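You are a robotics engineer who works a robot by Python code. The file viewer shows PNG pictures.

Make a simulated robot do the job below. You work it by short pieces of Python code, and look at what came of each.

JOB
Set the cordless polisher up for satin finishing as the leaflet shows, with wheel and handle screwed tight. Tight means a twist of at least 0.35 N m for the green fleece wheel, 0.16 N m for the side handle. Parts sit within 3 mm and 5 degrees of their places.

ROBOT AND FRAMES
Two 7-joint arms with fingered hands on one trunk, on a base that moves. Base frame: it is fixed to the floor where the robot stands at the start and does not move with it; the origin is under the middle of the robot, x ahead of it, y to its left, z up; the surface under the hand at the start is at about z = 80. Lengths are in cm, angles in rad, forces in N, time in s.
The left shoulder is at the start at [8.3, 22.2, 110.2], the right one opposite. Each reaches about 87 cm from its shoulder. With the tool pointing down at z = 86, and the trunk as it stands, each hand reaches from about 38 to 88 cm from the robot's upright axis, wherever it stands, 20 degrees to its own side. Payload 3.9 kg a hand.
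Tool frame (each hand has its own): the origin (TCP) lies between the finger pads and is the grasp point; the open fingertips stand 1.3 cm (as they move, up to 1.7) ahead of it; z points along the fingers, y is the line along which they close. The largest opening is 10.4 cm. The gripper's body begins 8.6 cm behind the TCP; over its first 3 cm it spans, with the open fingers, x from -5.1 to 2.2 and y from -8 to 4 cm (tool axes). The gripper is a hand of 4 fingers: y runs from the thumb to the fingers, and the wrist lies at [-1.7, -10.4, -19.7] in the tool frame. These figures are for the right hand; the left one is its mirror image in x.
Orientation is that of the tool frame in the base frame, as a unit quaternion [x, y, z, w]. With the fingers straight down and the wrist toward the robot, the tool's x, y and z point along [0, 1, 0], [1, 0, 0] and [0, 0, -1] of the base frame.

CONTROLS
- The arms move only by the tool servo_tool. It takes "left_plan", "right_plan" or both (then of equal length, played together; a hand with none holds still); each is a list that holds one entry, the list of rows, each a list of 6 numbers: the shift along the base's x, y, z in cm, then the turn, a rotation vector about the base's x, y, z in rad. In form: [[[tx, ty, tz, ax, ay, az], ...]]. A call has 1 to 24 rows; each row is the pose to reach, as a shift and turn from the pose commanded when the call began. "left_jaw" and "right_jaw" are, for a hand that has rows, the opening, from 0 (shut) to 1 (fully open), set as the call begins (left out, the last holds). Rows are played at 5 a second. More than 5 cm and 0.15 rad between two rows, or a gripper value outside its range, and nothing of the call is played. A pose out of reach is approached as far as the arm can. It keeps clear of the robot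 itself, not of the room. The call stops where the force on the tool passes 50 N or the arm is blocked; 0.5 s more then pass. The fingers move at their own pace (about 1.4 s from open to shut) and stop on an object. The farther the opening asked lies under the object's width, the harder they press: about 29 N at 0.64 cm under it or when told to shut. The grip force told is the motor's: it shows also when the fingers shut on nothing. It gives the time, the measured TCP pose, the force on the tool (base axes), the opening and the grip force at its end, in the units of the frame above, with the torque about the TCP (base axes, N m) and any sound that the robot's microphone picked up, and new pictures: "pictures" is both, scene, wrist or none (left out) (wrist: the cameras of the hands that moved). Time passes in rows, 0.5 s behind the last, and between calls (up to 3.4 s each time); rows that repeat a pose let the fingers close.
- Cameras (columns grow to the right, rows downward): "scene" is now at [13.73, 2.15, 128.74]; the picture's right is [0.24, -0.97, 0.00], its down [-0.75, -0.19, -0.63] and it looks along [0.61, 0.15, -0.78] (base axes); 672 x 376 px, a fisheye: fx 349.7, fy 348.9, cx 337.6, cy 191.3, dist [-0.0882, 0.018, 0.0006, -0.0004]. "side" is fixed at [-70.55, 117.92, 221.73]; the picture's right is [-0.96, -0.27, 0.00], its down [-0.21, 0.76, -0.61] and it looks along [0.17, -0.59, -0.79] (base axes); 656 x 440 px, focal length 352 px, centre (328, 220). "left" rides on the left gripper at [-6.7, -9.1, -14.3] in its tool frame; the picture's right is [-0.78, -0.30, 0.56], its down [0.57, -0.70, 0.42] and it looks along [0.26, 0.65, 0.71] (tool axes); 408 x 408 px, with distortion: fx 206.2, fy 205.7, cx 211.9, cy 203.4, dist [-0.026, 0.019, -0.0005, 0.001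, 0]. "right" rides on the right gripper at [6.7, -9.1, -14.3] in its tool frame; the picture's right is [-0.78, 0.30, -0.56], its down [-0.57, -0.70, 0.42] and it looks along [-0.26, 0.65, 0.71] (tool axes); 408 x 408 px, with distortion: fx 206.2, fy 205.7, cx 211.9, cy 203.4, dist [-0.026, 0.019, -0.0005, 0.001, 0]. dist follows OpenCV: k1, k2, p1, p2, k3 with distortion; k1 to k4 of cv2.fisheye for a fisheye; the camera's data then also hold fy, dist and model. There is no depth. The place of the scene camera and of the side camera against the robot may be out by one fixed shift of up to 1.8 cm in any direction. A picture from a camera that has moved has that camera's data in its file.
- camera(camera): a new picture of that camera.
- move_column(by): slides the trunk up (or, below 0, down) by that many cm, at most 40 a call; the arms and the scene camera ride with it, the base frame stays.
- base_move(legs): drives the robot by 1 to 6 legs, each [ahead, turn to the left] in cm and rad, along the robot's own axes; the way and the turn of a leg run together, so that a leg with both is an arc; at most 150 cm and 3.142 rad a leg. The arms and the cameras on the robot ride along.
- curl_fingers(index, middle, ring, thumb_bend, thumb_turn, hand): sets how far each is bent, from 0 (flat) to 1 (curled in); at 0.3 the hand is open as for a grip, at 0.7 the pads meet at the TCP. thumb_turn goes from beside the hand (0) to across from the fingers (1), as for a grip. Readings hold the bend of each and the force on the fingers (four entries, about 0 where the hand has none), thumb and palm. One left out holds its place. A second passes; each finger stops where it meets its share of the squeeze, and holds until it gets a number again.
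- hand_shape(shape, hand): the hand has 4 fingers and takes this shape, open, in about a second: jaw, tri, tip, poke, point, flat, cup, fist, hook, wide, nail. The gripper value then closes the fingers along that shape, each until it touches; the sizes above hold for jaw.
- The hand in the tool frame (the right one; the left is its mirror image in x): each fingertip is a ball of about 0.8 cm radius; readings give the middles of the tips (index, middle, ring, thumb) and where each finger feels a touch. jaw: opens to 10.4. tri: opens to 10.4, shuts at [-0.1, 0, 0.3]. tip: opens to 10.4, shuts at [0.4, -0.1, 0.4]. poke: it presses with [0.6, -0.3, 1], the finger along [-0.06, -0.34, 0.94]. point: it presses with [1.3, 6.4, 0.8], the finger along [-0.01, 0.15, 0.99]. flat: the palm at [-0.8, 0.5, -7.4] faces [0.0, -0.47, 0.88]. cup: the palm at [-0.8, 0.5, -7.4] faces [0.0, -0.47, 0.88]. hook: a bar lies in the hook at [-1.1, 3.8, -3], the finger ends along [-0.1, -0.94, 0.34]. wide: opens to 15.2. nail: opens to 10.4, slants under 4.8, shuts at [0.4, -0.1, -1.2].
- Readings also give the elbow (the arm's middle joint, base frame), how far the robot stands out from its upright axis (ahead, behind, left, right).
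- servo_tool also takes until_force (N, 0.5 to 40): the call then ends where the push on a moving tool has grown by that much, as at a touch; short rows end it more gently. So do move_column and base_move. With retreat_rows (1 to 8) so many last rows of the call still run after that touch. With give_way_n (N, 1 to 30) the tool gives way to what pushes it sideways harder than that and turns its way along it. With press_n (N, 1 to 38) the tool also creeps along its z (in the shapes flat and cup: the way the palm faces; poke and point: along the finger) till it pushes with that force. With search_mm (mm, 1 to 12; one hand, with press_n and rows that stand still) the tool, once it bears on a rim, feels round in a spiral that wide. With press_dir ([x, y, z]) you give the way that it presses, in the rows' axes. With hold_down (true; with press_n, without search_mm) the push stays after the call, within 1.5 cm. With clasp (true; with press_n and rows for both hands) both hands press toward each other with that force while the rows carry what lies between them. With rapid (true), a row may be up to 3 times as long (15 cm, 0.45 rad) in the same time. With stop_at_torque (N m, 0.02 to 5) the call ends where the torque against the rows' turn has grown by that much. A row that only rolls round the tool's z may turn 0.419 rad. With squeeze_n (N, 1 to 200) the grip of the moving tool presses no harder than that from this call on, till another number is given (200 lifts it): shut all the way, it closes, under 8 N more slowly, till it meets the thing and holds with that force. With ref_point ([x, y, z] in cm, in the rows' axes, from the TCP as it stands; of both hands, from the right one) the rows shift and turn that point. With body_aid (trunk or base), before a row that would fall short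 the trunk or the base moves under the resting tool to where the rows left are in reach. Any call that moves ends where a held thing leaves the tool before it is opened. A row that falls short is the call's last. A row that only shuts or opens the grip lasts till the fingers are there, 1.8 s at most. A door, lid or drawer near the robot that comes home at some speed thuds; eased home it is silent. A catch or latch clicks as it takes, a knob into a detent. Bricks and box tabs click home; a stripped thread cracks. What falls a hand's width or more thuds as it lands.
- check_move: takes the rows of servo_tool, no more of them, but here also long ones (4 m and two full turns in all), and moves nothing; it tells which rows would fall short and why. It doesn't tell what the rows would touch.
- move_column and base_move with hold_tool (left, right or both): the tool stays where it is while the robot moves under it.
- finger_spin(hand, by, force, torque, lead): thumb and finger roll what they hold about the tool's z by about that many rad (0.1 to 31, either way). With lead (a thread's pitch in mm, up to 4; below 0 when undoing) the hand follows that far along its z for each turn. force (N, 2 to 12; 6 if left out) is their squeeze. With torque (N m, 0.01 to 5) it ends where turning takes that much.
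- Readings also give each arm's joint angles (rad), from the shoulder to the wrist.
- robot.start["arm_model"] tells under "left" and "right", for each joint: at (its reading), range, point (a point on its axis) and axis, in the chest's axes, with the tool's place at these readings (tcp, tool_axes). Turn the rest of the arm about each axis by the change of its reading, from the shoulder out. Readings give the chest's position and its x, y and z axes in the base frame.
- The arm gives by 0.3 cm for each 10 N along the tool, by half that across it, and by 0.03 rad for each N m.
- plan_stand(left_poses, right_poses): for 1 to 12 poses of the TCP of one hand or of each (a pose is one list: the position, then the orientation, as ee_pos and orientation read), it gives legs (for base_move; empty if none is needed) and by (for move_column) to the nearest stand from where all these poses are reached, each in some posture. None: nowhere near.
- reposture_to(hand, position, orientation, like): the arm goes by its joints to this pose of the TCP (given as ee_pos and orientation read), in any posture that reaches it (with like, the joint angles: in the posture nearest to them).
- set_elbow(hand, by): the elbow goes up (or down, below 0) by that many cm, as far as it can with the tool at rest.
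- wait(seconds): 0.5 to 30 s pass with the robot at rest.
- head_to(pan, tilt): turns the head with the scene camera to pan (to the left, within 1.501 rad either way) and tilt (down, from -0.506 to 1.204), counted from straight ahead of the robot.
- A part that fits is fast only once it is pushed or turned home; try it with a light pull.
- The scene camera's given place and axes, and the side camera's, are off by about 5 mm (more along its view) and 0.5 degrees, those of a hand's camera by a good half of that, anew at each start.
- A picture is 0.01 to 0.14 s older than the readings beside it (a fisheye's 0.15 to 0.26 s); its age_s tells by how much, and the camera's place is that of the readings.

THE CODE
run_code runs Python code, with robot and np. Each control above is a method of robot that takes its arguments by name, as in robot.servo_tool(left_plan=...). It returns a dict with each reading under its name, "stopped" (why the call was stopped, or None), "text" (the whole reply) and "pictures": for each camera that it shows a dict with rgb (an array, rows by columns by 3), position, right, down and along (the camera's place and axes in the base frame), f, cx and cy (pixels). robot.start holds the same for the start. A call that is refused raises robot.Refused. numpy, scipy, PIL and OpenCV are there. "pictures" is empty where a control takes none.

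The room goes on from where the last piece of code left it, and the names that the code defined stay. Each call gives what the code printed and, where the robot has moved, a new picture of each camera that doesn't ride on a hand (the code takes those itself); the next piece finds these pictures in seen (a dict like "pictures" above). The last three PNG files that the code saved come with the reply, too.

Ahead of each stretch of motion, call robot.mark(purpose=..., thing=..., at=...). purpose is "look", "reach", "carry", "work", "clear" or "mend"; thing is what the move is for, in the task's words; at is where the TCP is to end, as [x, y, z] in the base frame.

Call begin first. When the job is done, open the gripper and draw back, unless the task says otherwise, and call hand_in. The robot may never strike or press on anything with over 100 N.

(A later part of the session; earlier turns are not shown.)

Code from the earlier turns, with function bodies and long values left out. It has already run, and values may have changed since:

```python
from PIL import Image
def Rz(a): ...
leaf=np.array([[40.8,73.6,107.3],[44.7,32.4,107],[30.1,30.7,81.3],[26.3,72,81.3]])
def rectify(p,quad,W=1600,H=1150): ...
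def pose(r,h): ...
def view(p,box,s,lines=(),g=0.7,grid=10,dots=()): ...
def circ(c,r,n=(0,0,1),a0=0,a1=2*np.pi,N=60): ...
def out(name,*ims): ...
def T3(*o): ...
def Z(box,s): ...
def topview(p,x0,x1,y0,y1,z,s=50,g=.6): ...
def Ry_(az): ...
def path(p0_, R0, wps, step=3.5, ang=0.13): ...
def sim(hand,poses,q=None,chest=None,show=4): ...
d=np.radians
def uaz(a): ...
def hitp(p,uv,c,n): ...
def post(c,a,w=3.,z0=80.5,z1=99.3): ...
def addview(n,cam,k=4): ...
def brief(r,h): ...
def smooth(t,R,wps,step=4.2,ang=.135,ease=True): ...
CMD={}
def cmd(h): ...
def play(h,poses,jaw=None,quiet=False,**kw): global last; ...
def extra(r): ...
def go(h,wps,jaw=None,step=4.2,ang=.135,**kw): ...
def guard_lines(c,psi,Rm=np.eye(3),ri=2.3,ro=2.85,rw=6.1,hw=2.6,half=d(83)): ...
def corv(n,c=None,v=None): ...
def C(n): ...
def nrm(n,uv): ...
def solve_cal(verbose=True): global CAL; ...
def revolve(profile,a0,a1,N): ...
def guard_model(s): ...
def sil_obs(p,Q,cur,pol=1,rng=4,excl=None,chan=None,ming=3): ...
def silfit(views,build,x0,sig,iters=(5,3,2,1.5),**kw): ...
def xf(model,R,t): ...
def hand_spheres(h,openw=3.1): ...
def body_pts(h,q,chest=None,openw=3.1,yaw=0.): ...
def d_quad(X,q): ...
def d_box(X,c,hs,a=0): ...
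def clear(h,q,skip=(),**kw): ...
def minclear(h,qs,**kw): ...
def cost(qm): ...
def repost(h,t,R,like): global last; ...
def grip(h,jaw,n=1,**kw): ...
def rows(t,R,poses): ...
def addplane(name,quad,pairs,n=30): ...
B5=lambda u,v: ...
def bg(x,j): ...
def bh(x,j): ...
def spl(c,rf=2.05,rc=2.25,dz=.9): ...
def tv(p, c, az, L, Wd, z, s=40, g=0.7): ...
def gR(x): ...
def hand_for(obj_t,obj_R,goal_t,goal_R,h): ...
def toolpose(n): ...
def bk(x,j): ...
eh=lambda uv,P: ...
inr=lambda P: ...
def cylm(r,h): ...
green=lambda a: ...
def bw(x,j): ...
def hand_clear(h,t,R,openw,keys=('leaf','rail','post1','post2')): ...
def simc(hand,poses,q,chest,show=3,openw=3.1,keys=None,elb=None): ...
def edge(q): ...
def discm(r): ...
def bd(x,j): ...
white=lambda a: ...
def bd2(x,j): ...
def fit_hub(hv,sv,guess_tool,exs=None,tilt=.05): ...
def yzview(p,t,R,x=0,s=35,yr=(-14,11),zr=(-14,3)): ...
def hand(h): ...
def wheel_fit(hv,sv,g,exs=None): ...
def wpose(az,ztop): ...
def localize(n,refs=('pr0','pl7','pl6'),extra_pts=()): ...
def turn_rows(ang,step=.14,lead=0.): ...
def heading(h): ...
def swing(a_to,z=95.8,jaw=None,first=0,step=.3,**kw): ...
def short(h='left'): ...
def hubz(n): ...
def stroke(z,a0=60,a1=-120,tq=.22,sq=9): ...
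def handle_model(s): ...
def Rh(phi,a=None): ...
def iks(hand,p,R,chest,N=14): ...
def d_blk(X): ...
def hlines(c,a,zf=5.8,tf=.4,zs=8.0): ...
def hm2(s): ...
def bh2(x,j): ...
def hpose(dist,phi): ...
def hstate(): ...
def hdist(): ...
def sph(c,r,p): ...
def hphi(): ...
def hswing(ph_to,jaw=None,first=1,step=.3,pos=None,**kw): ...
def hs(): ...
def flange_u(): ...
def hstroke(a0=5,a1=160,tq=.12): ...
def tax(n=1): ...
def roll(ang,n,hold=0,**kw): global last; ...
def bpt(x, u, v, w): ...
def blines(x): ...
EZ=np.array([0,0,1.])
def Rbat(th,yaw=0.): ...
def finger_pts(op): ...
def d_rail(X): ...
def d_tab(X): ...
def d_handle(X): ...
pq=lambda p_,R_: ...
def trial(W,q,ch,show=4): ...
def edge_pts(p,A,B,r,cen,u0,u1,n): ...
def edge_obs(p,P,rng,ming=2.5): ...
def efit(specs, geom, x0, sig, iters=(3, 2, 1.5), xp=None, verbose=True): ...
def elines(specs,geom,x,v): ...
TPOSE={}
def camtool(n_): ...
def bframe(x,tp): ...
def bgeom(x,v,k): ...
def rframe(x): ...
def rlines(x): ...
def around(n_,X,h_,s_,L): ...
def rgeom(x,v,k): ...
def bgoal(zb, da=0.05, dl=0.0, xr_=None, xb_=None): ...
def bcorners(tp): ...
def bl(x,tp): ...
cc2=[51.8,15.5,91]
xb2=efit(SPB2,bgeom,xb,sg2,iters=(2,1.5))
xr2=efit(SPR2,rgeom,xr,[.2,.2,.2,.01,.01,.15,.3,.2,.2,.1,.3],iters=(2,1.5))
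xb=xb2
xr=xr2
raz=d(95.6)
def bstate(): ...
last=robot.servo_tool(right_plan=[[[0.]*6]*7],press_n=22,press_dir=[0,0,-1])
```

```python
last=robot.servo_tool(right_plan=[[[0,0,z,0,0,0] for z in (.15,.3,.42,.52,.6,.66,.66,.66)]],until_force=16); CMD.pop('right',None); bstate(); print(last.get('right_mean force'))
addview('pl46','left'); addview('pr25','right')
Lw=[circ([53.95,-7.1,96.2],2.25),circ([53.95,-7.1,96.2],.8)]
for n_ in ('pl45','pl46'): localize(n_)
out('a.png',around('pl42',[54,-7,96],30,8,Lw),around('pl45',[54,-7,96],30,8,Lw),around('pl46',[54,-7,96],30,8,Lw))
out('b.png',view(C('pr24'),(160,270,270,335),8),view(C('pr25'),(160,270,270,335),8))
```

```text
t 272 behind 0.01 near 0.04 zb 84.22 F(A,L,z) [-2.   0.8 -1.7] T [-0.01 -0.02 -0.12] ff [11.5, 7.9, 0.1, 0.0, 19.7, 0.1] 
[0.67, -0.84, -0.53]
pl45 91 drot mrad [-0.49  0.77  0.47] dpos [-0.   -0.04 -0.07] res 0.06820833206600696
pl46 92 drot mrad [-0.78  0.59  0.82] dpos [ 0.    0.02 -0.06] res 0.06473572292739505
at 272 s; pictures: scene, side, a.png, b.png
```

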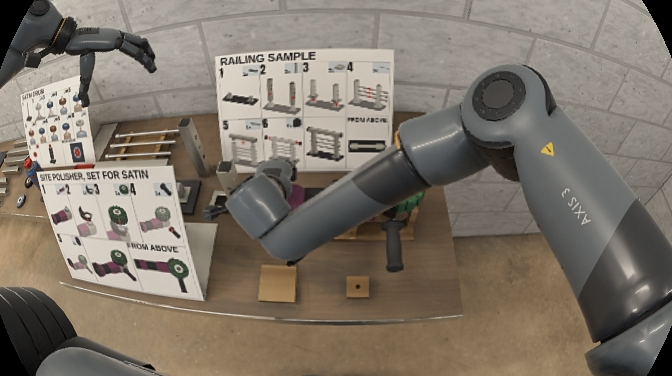

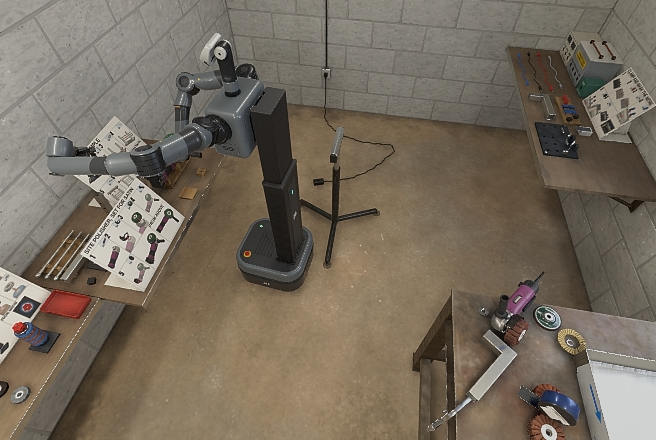

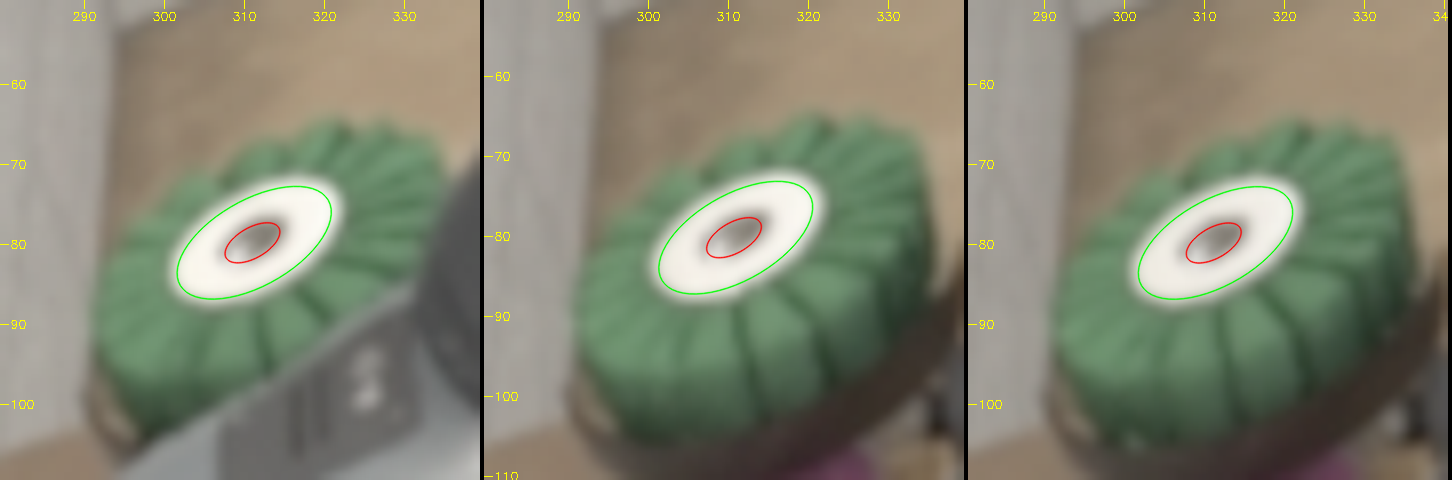

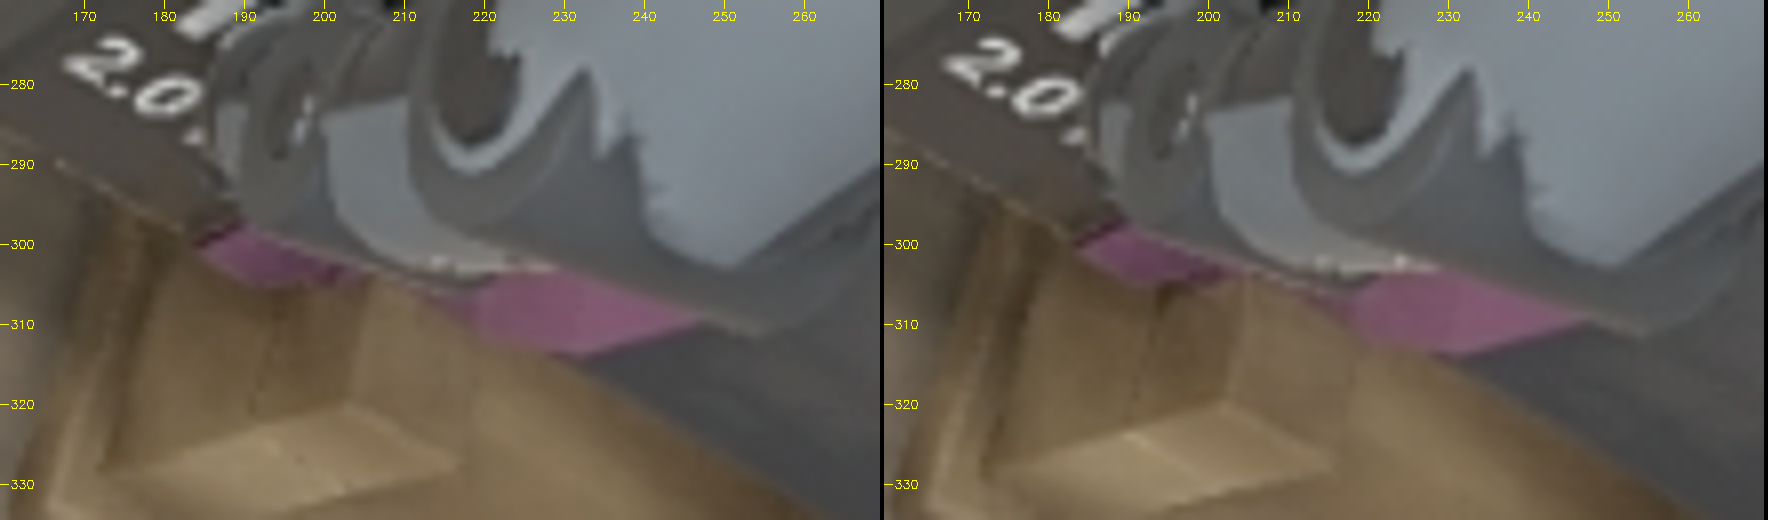

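```python
last=robot.servo_tool(right_plan=[[[0,0,z,0,0,0] for z in (.12,.24,.34,.42,.42,.42,.42)]]); CMD.pop('right',None); bstate(); print(last.get('right_mean force'))
addview('pr26','right')
out('b.png',view(C('pr25'),(160,270,270,335),8),view(C('pr26'),(160,270,270,335),8))
```

```text
t 273 behind 0.03 near 0.03 zb 84.18 F(A,L,z) [ -2.4   1.9 -10.2] T [ 0.01  0.02 -0.1 ] ff [10.8, 7.5, 0.0, 0.1, 19.7, 0.1] 
[-0.96, -1.86, -10.22]
at 273 s; pictures: scene, side, b.png
```

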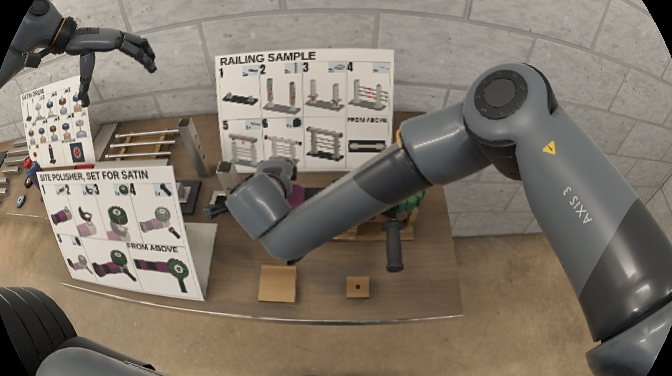

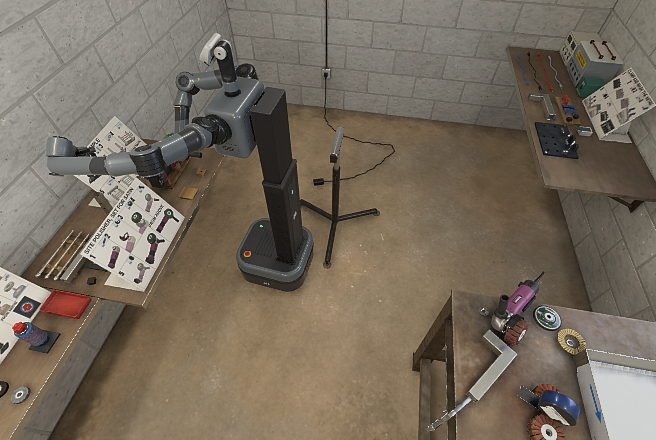

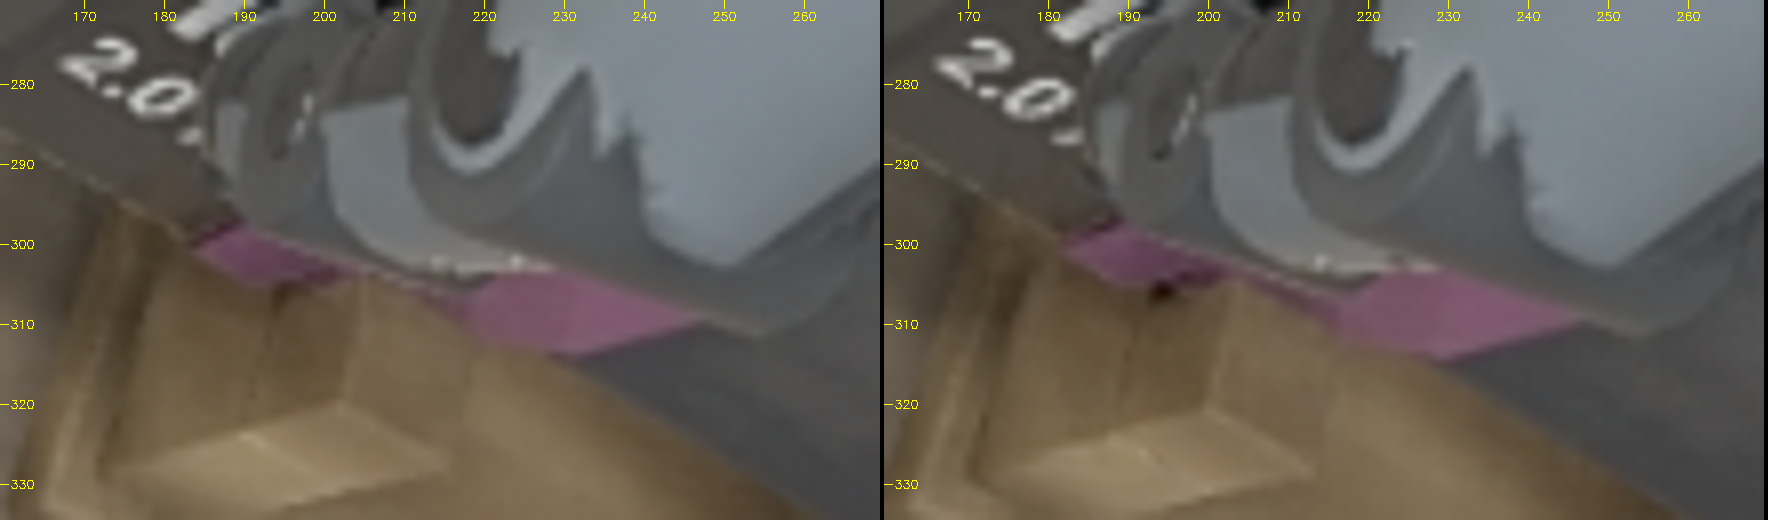

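```python
t,R=pose(last,'right'); q=np.array(last['right_joint angles']); ch=np.array(last['chest position']); print(t,q)
CL={}
for nm,W in {'a':[(t+EZ*6,R),(np.array([47,11,104.]),Rz(d(3))@R),(np.array([43,-24,106.]),Ry_(d(15)))],
             'b':[(t+EZ*6,R),(np.array([47,11,104.]),R),(np.array([42,-26,106.]),Rz(d(-10))@R)],
             'c':[(t+EZ*6,R),(np.array([48,11,105.]),R),(np.array([48,-28,108.]),Rz(d(-5))@R)]}.items():
    P=smooth(t,R,W); CL[nm]=P; print(nm,len(P))
    qs=simc('right',P,q,ch,show=3,openw=8); print(' max dq',np.abs(np.diff(qs,axis=0)).max().round(2),robot.check_move(right_plan=[rows(t,R,P)])['text'][:120])
```

```text
[51.9  17.1  89.64] [ 1.59  0.1  -2.05  1.53  0.63 -1.13  2.2 ]
a 15
0 [51.9  17.1  91.86] err 0.0 [ 1.61  0.14 -2.01  1.58  0.65 -1.15  2.17] elb [ 37. -15. 129.] {'leaf': 7.5, 'post1': 4.8, 'pol': 0.5}
3 [ 48.76  13.89 102.17] err 0.0 [ 1.76  0.4  -1.87  1.97  0.72 -1.28  2.12] elb [ 38. -20. 136.] {}
6 [ 45.66   5.76 104.78] err 0.0 [ 1.77  0.72 -1.9   2.3   0.64 -1.27  2.09] elb [ 36. -29. 139.] {}
9 [ 44.02  -4.38 105.59] err 0.0 [ 2.24  0.92 -2.46  2.51  0.46 -0.86  2.3 ] elb [ 29. -32. 150.] {}
10 [ 43.63  -8.31 105.76] err 1.3 [ 2.25  1.05 -2.57  2.51  0.38 -0.77  2.21] elb [ 28. -35. 149.] {}
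11 [ 43.32 -12.51 105.88] err 2.5 [ 2.15  1.29 -2.57  2.51  0.37 -0.72  1.95] elb [ 25. -41. 146.] {'wheel': 7.5}
12 [ 43.12 -16.99 105.96] err 3.1 [ 2.08  1.52 -2.57  2.51  0.42 -0.66  1.67] elb [ 20. -46. 143.] {'wheel': 7.4}
13 [ 43.01 -21.76 106.  ] err 3.0 [ 2.05  1.75 -2.57  2.51  0.57 -0.61  1.33] elb [ 14. -49. 141.] {}
14 [ 43. -24. 106.] err 2.8 [ 2.07  1.86 -2.57  2.51  0.68 -0.61  1.14] elb [ 12. -49. 140.] {}
 max dq 0.5 every row is in reach
right fingertips at the last pose, as now bent (base frame): [[45.9, -22.2, 106.0], [46.6, -24.2, 
b 16
0 [51.9 17.1 91.8] err 0.0 [ 1.61  0.14 -2.01  1.57  0.65 -1.15  2.18] elb [ 37. -15. 129.] {'leaf': 7.5, 'post1': 4.8, 'pol': 0.5}
3 [ 49.03  14.16 101.89] err 0.0 [ 1.75  0.38 -1.86  1.94  0.74 -1.3   2.13] elb [ 38. -20. 136.] {}
6 [ 45.6    6.37 104.68] err 0.0 [ 1.77  0.64 -1.88  2.27  0.68 -1.39  2.19] elb [ 37. -27. 138.] {}
9 [ 43.63  -3.12 105.49] err 0.0 [ 1.33  0.98 -1.66  2.51  0.42 -1.57  1.94] elb [ 32. -39. 130.] {}
12 [ 42.36 -14.78 105.9 ] err 0.0 [-0.18  0.03 -0.57  2.51 -0.45 -1.61  0.33] elb [  4. -22. 100.] {}
13 [ 42.13 -19.17 105.97] err 0.3 [-0.29 -0.4  -0.42  2.51 -0.55 -1.5  -0.12] elb [  3. -10. 103.] {}
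14 [ 42.01 -23.82 106.  ] err 1.3 [-0.17 -0.4  -0.19  2.51 -0.43 -1.56 -0.21] elb [  6. -10. 103.] {}
15 [ 42. -26. 106.] err 1.5 [-0.11 -0.4  -0.08  2.51 -0.37 -1.59 -0.26] elb [  7. -11. 103.] {}
 max dq 0.8 right hand would fall short: row 14, 15, 16 (row 14: the arm would meet the robot's body; short by 4.2 cm and 0.017 rad;
c 17
0 [51.9  17.1  91.71] err 0.0 [ 1.61  0.13 -2.01  1.57  0.65 -1.15  2.18] elb [ 37. -15. 129.] {'leaf': 7.5, 'post1': 4.7, 'pol': 0.5}
3 [ 49.6   14.55 102.05] err 0.0 [ 1.75  0.37 -1.86  1.91  0.75 -1.29  2.12] elb [ 38. -19. 136.] {}
6 [ 48.     7.21 105.82] err 0.0 [ 1.78  0.65 -1.86  2.21  0.71 -1.33  2.11] elb [ 37. -27. 139.] {}
9 [ 48.    -1.69 107.03] err 0.0 [ 1.75  0.97 -1.93  2.41  0.59 -1.28  2.05] elb [ 33. -36. 139.] {}
12 [ 48.   -12.68 107.73] err 0.4 [ 2.22  1.2  -2.57  2.51  0.39 -0.91  2.18] elb [ 25. -39. 148.] {}
13 [ 48.   -16.82 107.87] err 1.1 [ 2.14  1.41 -2.57  2.51  0.34 -0.88  2.  ] elb [ 22. -44. 145.] {}
14 [ 48.   -21.21 107.95] err 1.2 [ 2.08  1.63 -2.57  2.51  0.31 -0.83  1.81] elb [ 17. -47. 142.] {}
15 [ 48.   -25.84 108.  ] err 0.7 [ 2.05  1.85 -2.57  2.51  0.33 -0.77  1.59] elb [ 12. -49. 140.] {}
16 [ 48. -28. 108.] err 0.3 [ 2.05  1.95 -2.57  2.51  0.35 -0.74  1.48] elb [  9. -50. 138.] {}
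 max dq 0.39 every row is in reach
right fingertips at the last pose, as now bent (base frame): [[51.3, -27.0, 108.5], [51.4, -29.1,
at 273 s; pictures: scene, side
```

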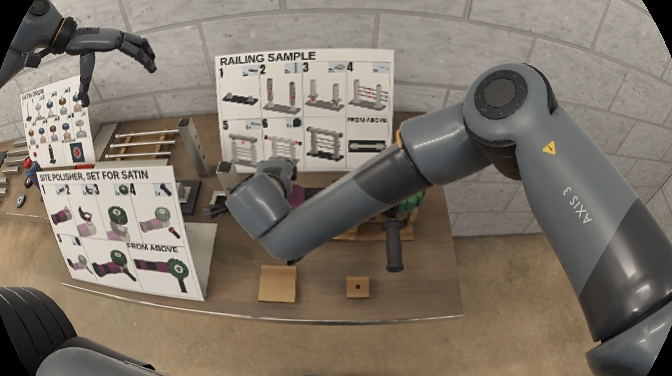

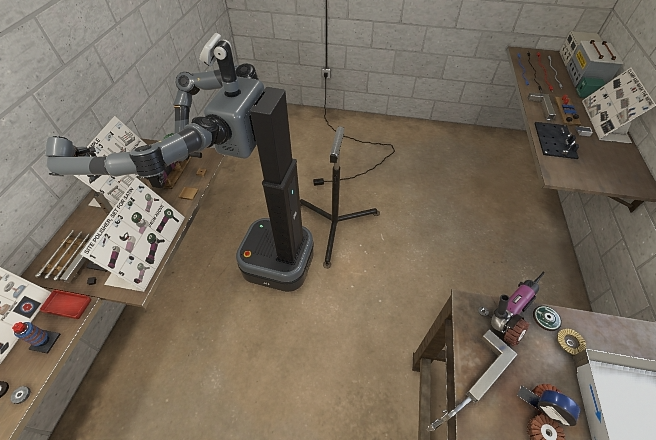

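```python
end=np.array([53.5,12.,109.])
robot.mark(purpose='clear',thing='battery',at=[float(v) for v in end])
last=robot.servo_tool(right_plan=[[[0,0,-.25,0,0,0],[0,0,-.42,0,0,0]]]); CMD.pop('right',None); bstate()
t,R=pose(last,'right')
P=[(t,R)]+smooth(t,R,[(t+EZ*5,R),(end,R)])
rw_=rows(t,R,P); rw_[0]=[0.]*6
ck=robot.check_move(right_plan=[rw_]); print(ck['text'][:100])
if 'every row is in reach' in ck['text']:
    last=robot.servo_tool(right_plan=[rw_],right_jaw=.85); short('right')
addview('p43','scene'); addview('pl47','left'); addview('pr27','right')
for n_ in ('p43','pl47','pr27'): localize(n_)
out('a.png',view(C('pl47'),(260,50,408,220),5),view(C('pr27'),(0,0,408,408),2))
```

```text
t 274 behind 0.04 near -0.01 zb 84.14 F(A,L,z) [-1.7  1.1 -4.9] T [ 0.09  0.01 -0.09] ff [11.2, 7.8, 0.0, 0.1, 20.0, 0.0] 
every row is in reach
right fingertips at the last pose, as now bent (base frame): [[56.8, 13.3, 109
t 276.7 pos [53.28, 12.0, 109.29] head 6 F [-0.2, 0.0, 1.0] T [0.01, -0.02, 0.0] open 8.95 ff [0.0, 0.1, 0.0, 0.0, 0.0, 0.0] q [1.894, 0.543, -1.813, 1.969, 0.894, -1.213, 1.981] None
  >> right joints allow a turn about the tool's z of: [1.571, -1.047]
p43 17 drot mrad [-0.4   0.7   0.68] dpos [-0.02 -0.09 -0.03] res 0.14676915635718046
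pl47 91 drot mrad [-0.74  0.65  0.89] dpos [-0.    0.01 -0.06] res 0.06559942277716857
pr27 85 drot mrad [-0.17  0.44 -0.76] dpos [-0.07 -0.04  0.02] res 0.07859279630426386
at 277 s; pictures: scene, side, a.png
```

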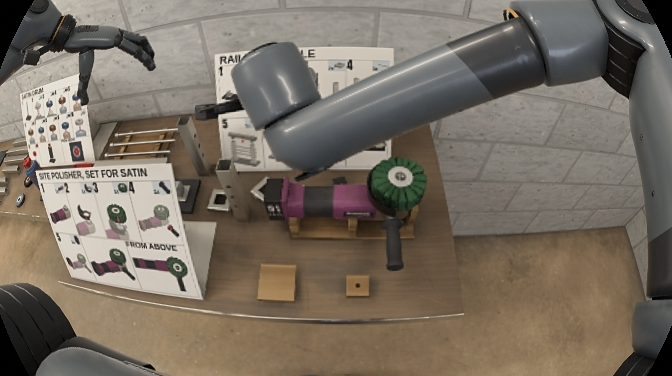

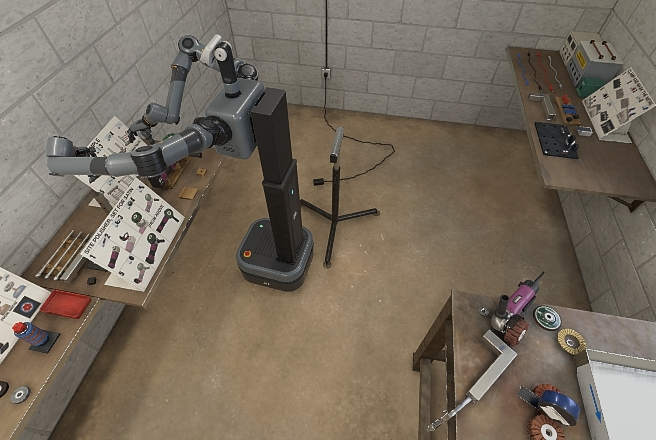

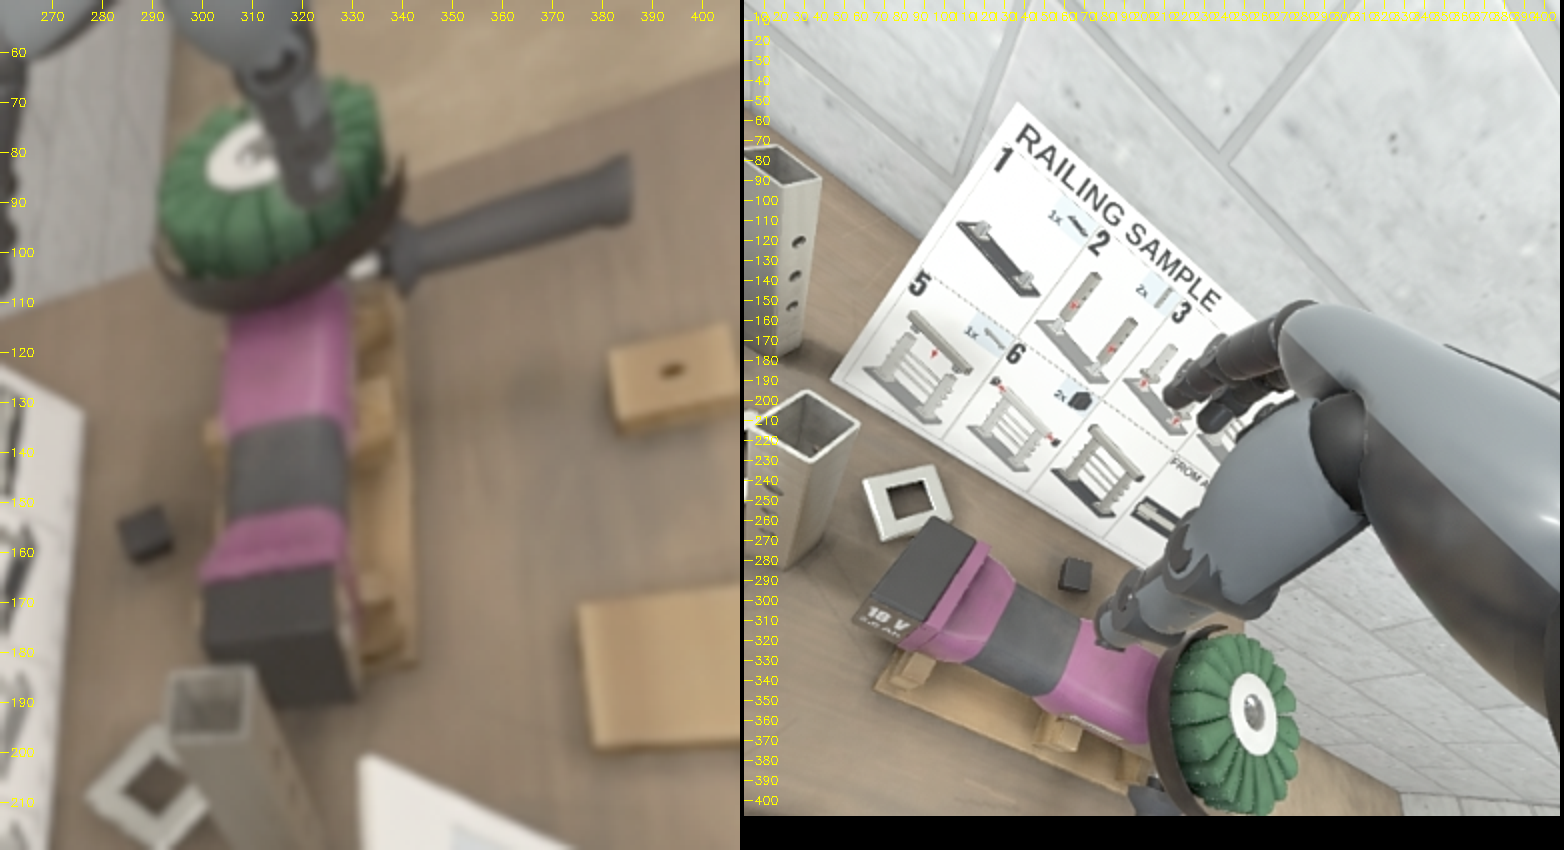

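```python
tp=bgoal(84.15,da=.03)
for n_ in ('p43','pl47','pr27'): TPOSE[n_]=tp
SP3=[('pr27','kT',.1,.9,8),('pr27','LT',.1,.9,6),('pr27','kR',.1,.9,8),('pr27','mT',.1,.9,8),('pr27','RB',.1,.8,5),('pl47','kB',.5,.9,5),('pl47','mT',.1,.9,7),('pl47','LT',.1,.9,4),('p43','kT',.1,.9,6),('p43','mT',.1,.9,6),('p43','RB',.1,.8,5)]
xb3=efit(SP3,bgeom,xb,[.3,.3,.3,.03,.03,.03]+[.04]*6,iters=(2,1.5))
o,Rb=bframe(xb3,tp); A=uaz(raz); Lr=uaz(raz+np.pi/2); dv=o-xr[:3]
print('behind %.2f near %.2f bottom z %.2f top z %.2f'%(dv@A,dv@Lr,o[2],o[2]+xb3[7]),'tilt',np.degrees([Rb[:,2]@A,Rb[:,2]@Lr]),'az',np.degrees(np.arctan2(-Rb[1,0],-Rb[0,0])))
im=rectify(C('p1'),np.array(leaf))
out('a.png',view(C('pr27'),(45,245,150,345),8,[],g=.55),np.array(Image.fromarray(im[680:1100,440:1000]).resize((1066,800),Image.BICUBIC)))
out('b.png',view(C('p2'),(20,30,480,330),2,grid=0),view(C('p43'),(20,30,480,330),2,grid=0))
out('c.png',view(C('p43'),(250,145,440,280),7,grid=0))
```

```text
[('pr27', 'kT', 7, -0.1), ('pr27', 'LT', 6, 0.1), ('pr27', 'kR', 8, -0.0), ('pr27', 'mT', 8, 0.1), ('pr27', 'RB', 5, -0.2), ('pl47', 'kB', 5, 0.0), ('pl47', 'mT', 7, -0.2), ('pl47', 'LT', 4, -0.4), ('p43', 'kT', 4, -0.2), ('p43', 'mT', 6, 0.0), ('p43', 'RB', 5, 0.4)]
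behind 0.03 near -0.01 bottom z 84.19 top z 91.63 tilt [ 0.02 -1.12] az 95.16924833715686
at 277 s; pictures: a.png, b.png, c.png
```

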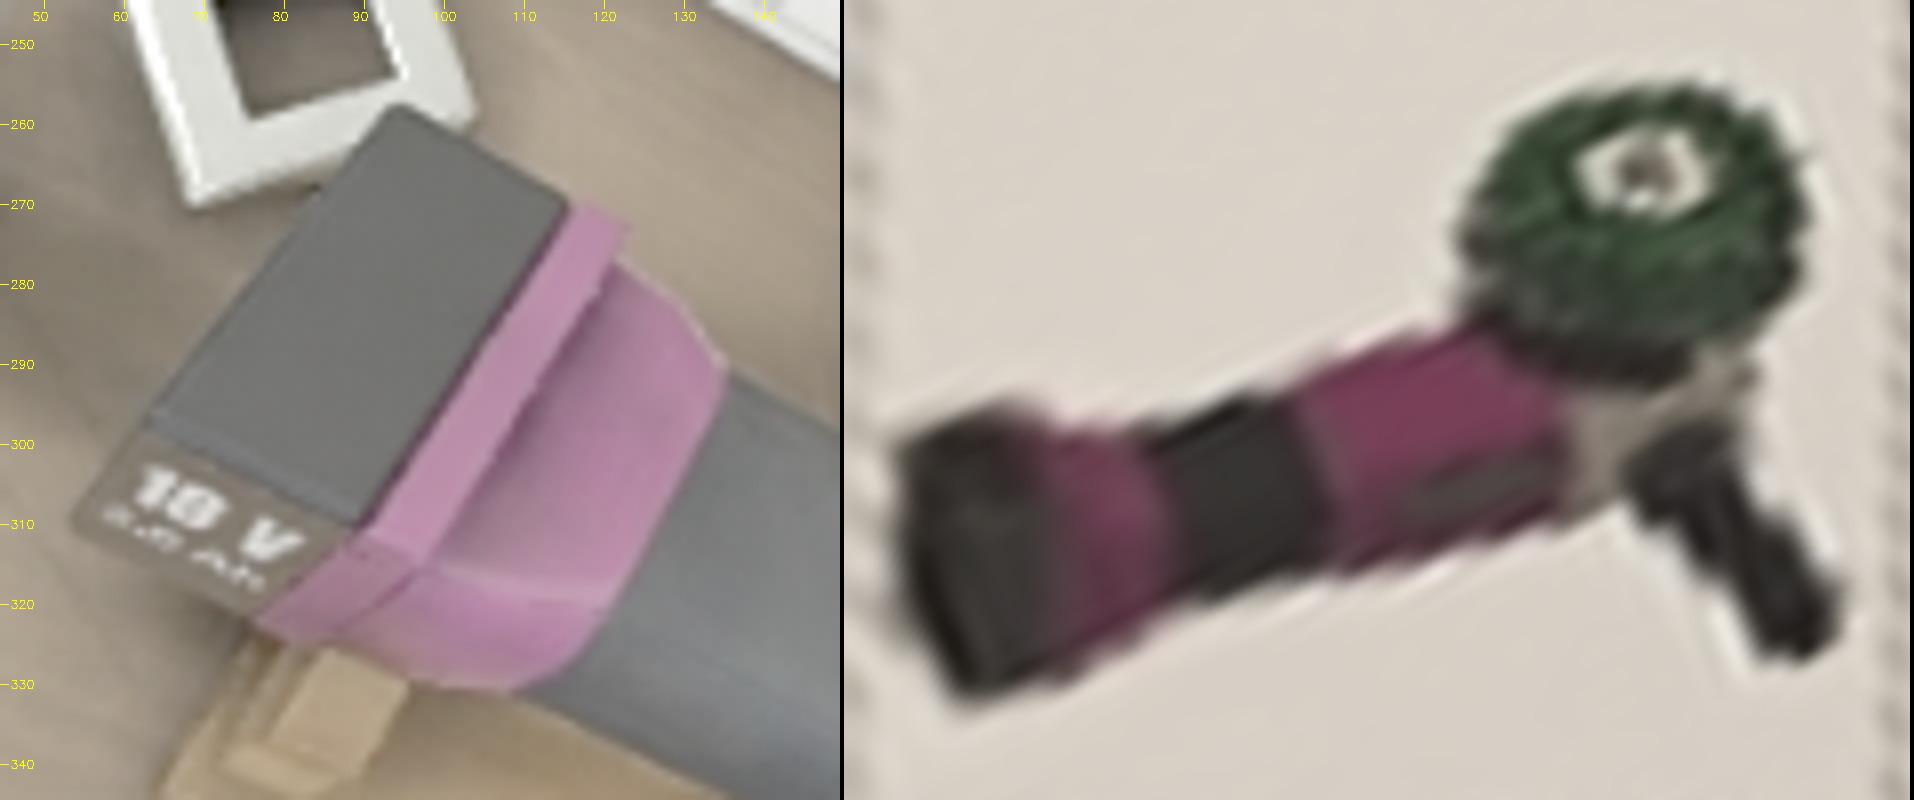

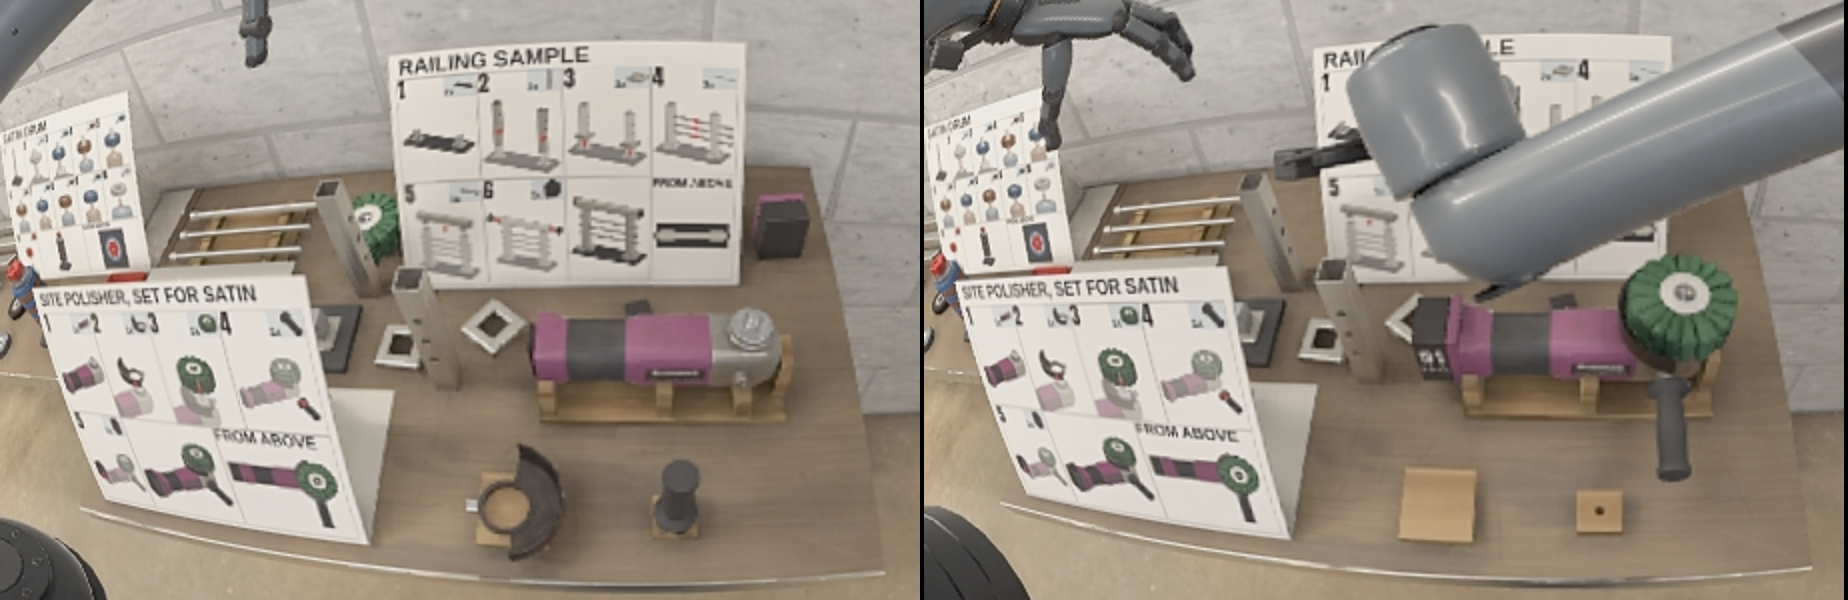

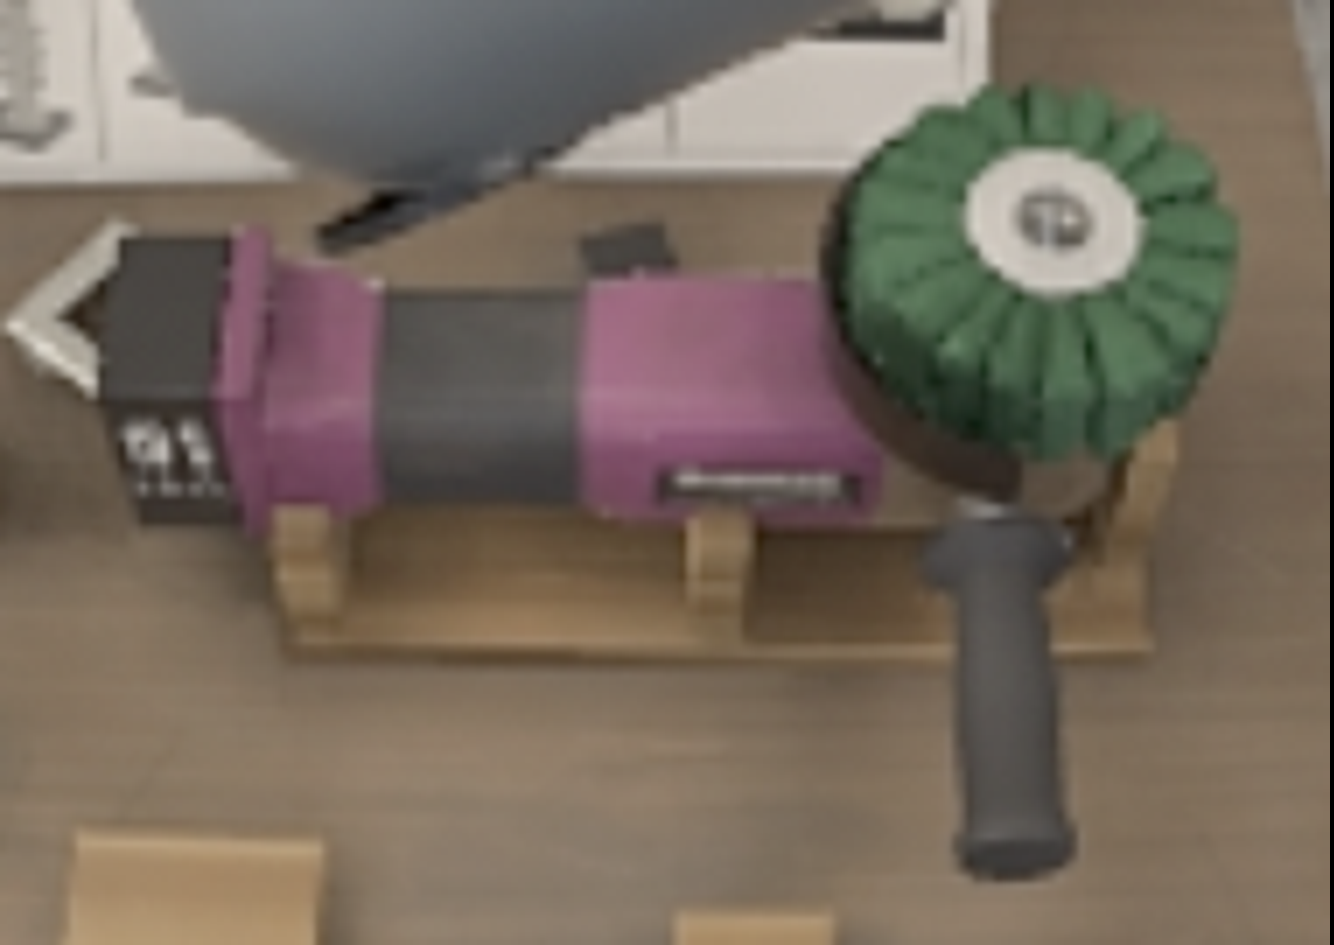

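Request:
hand_in()

```text
Handed in.
```

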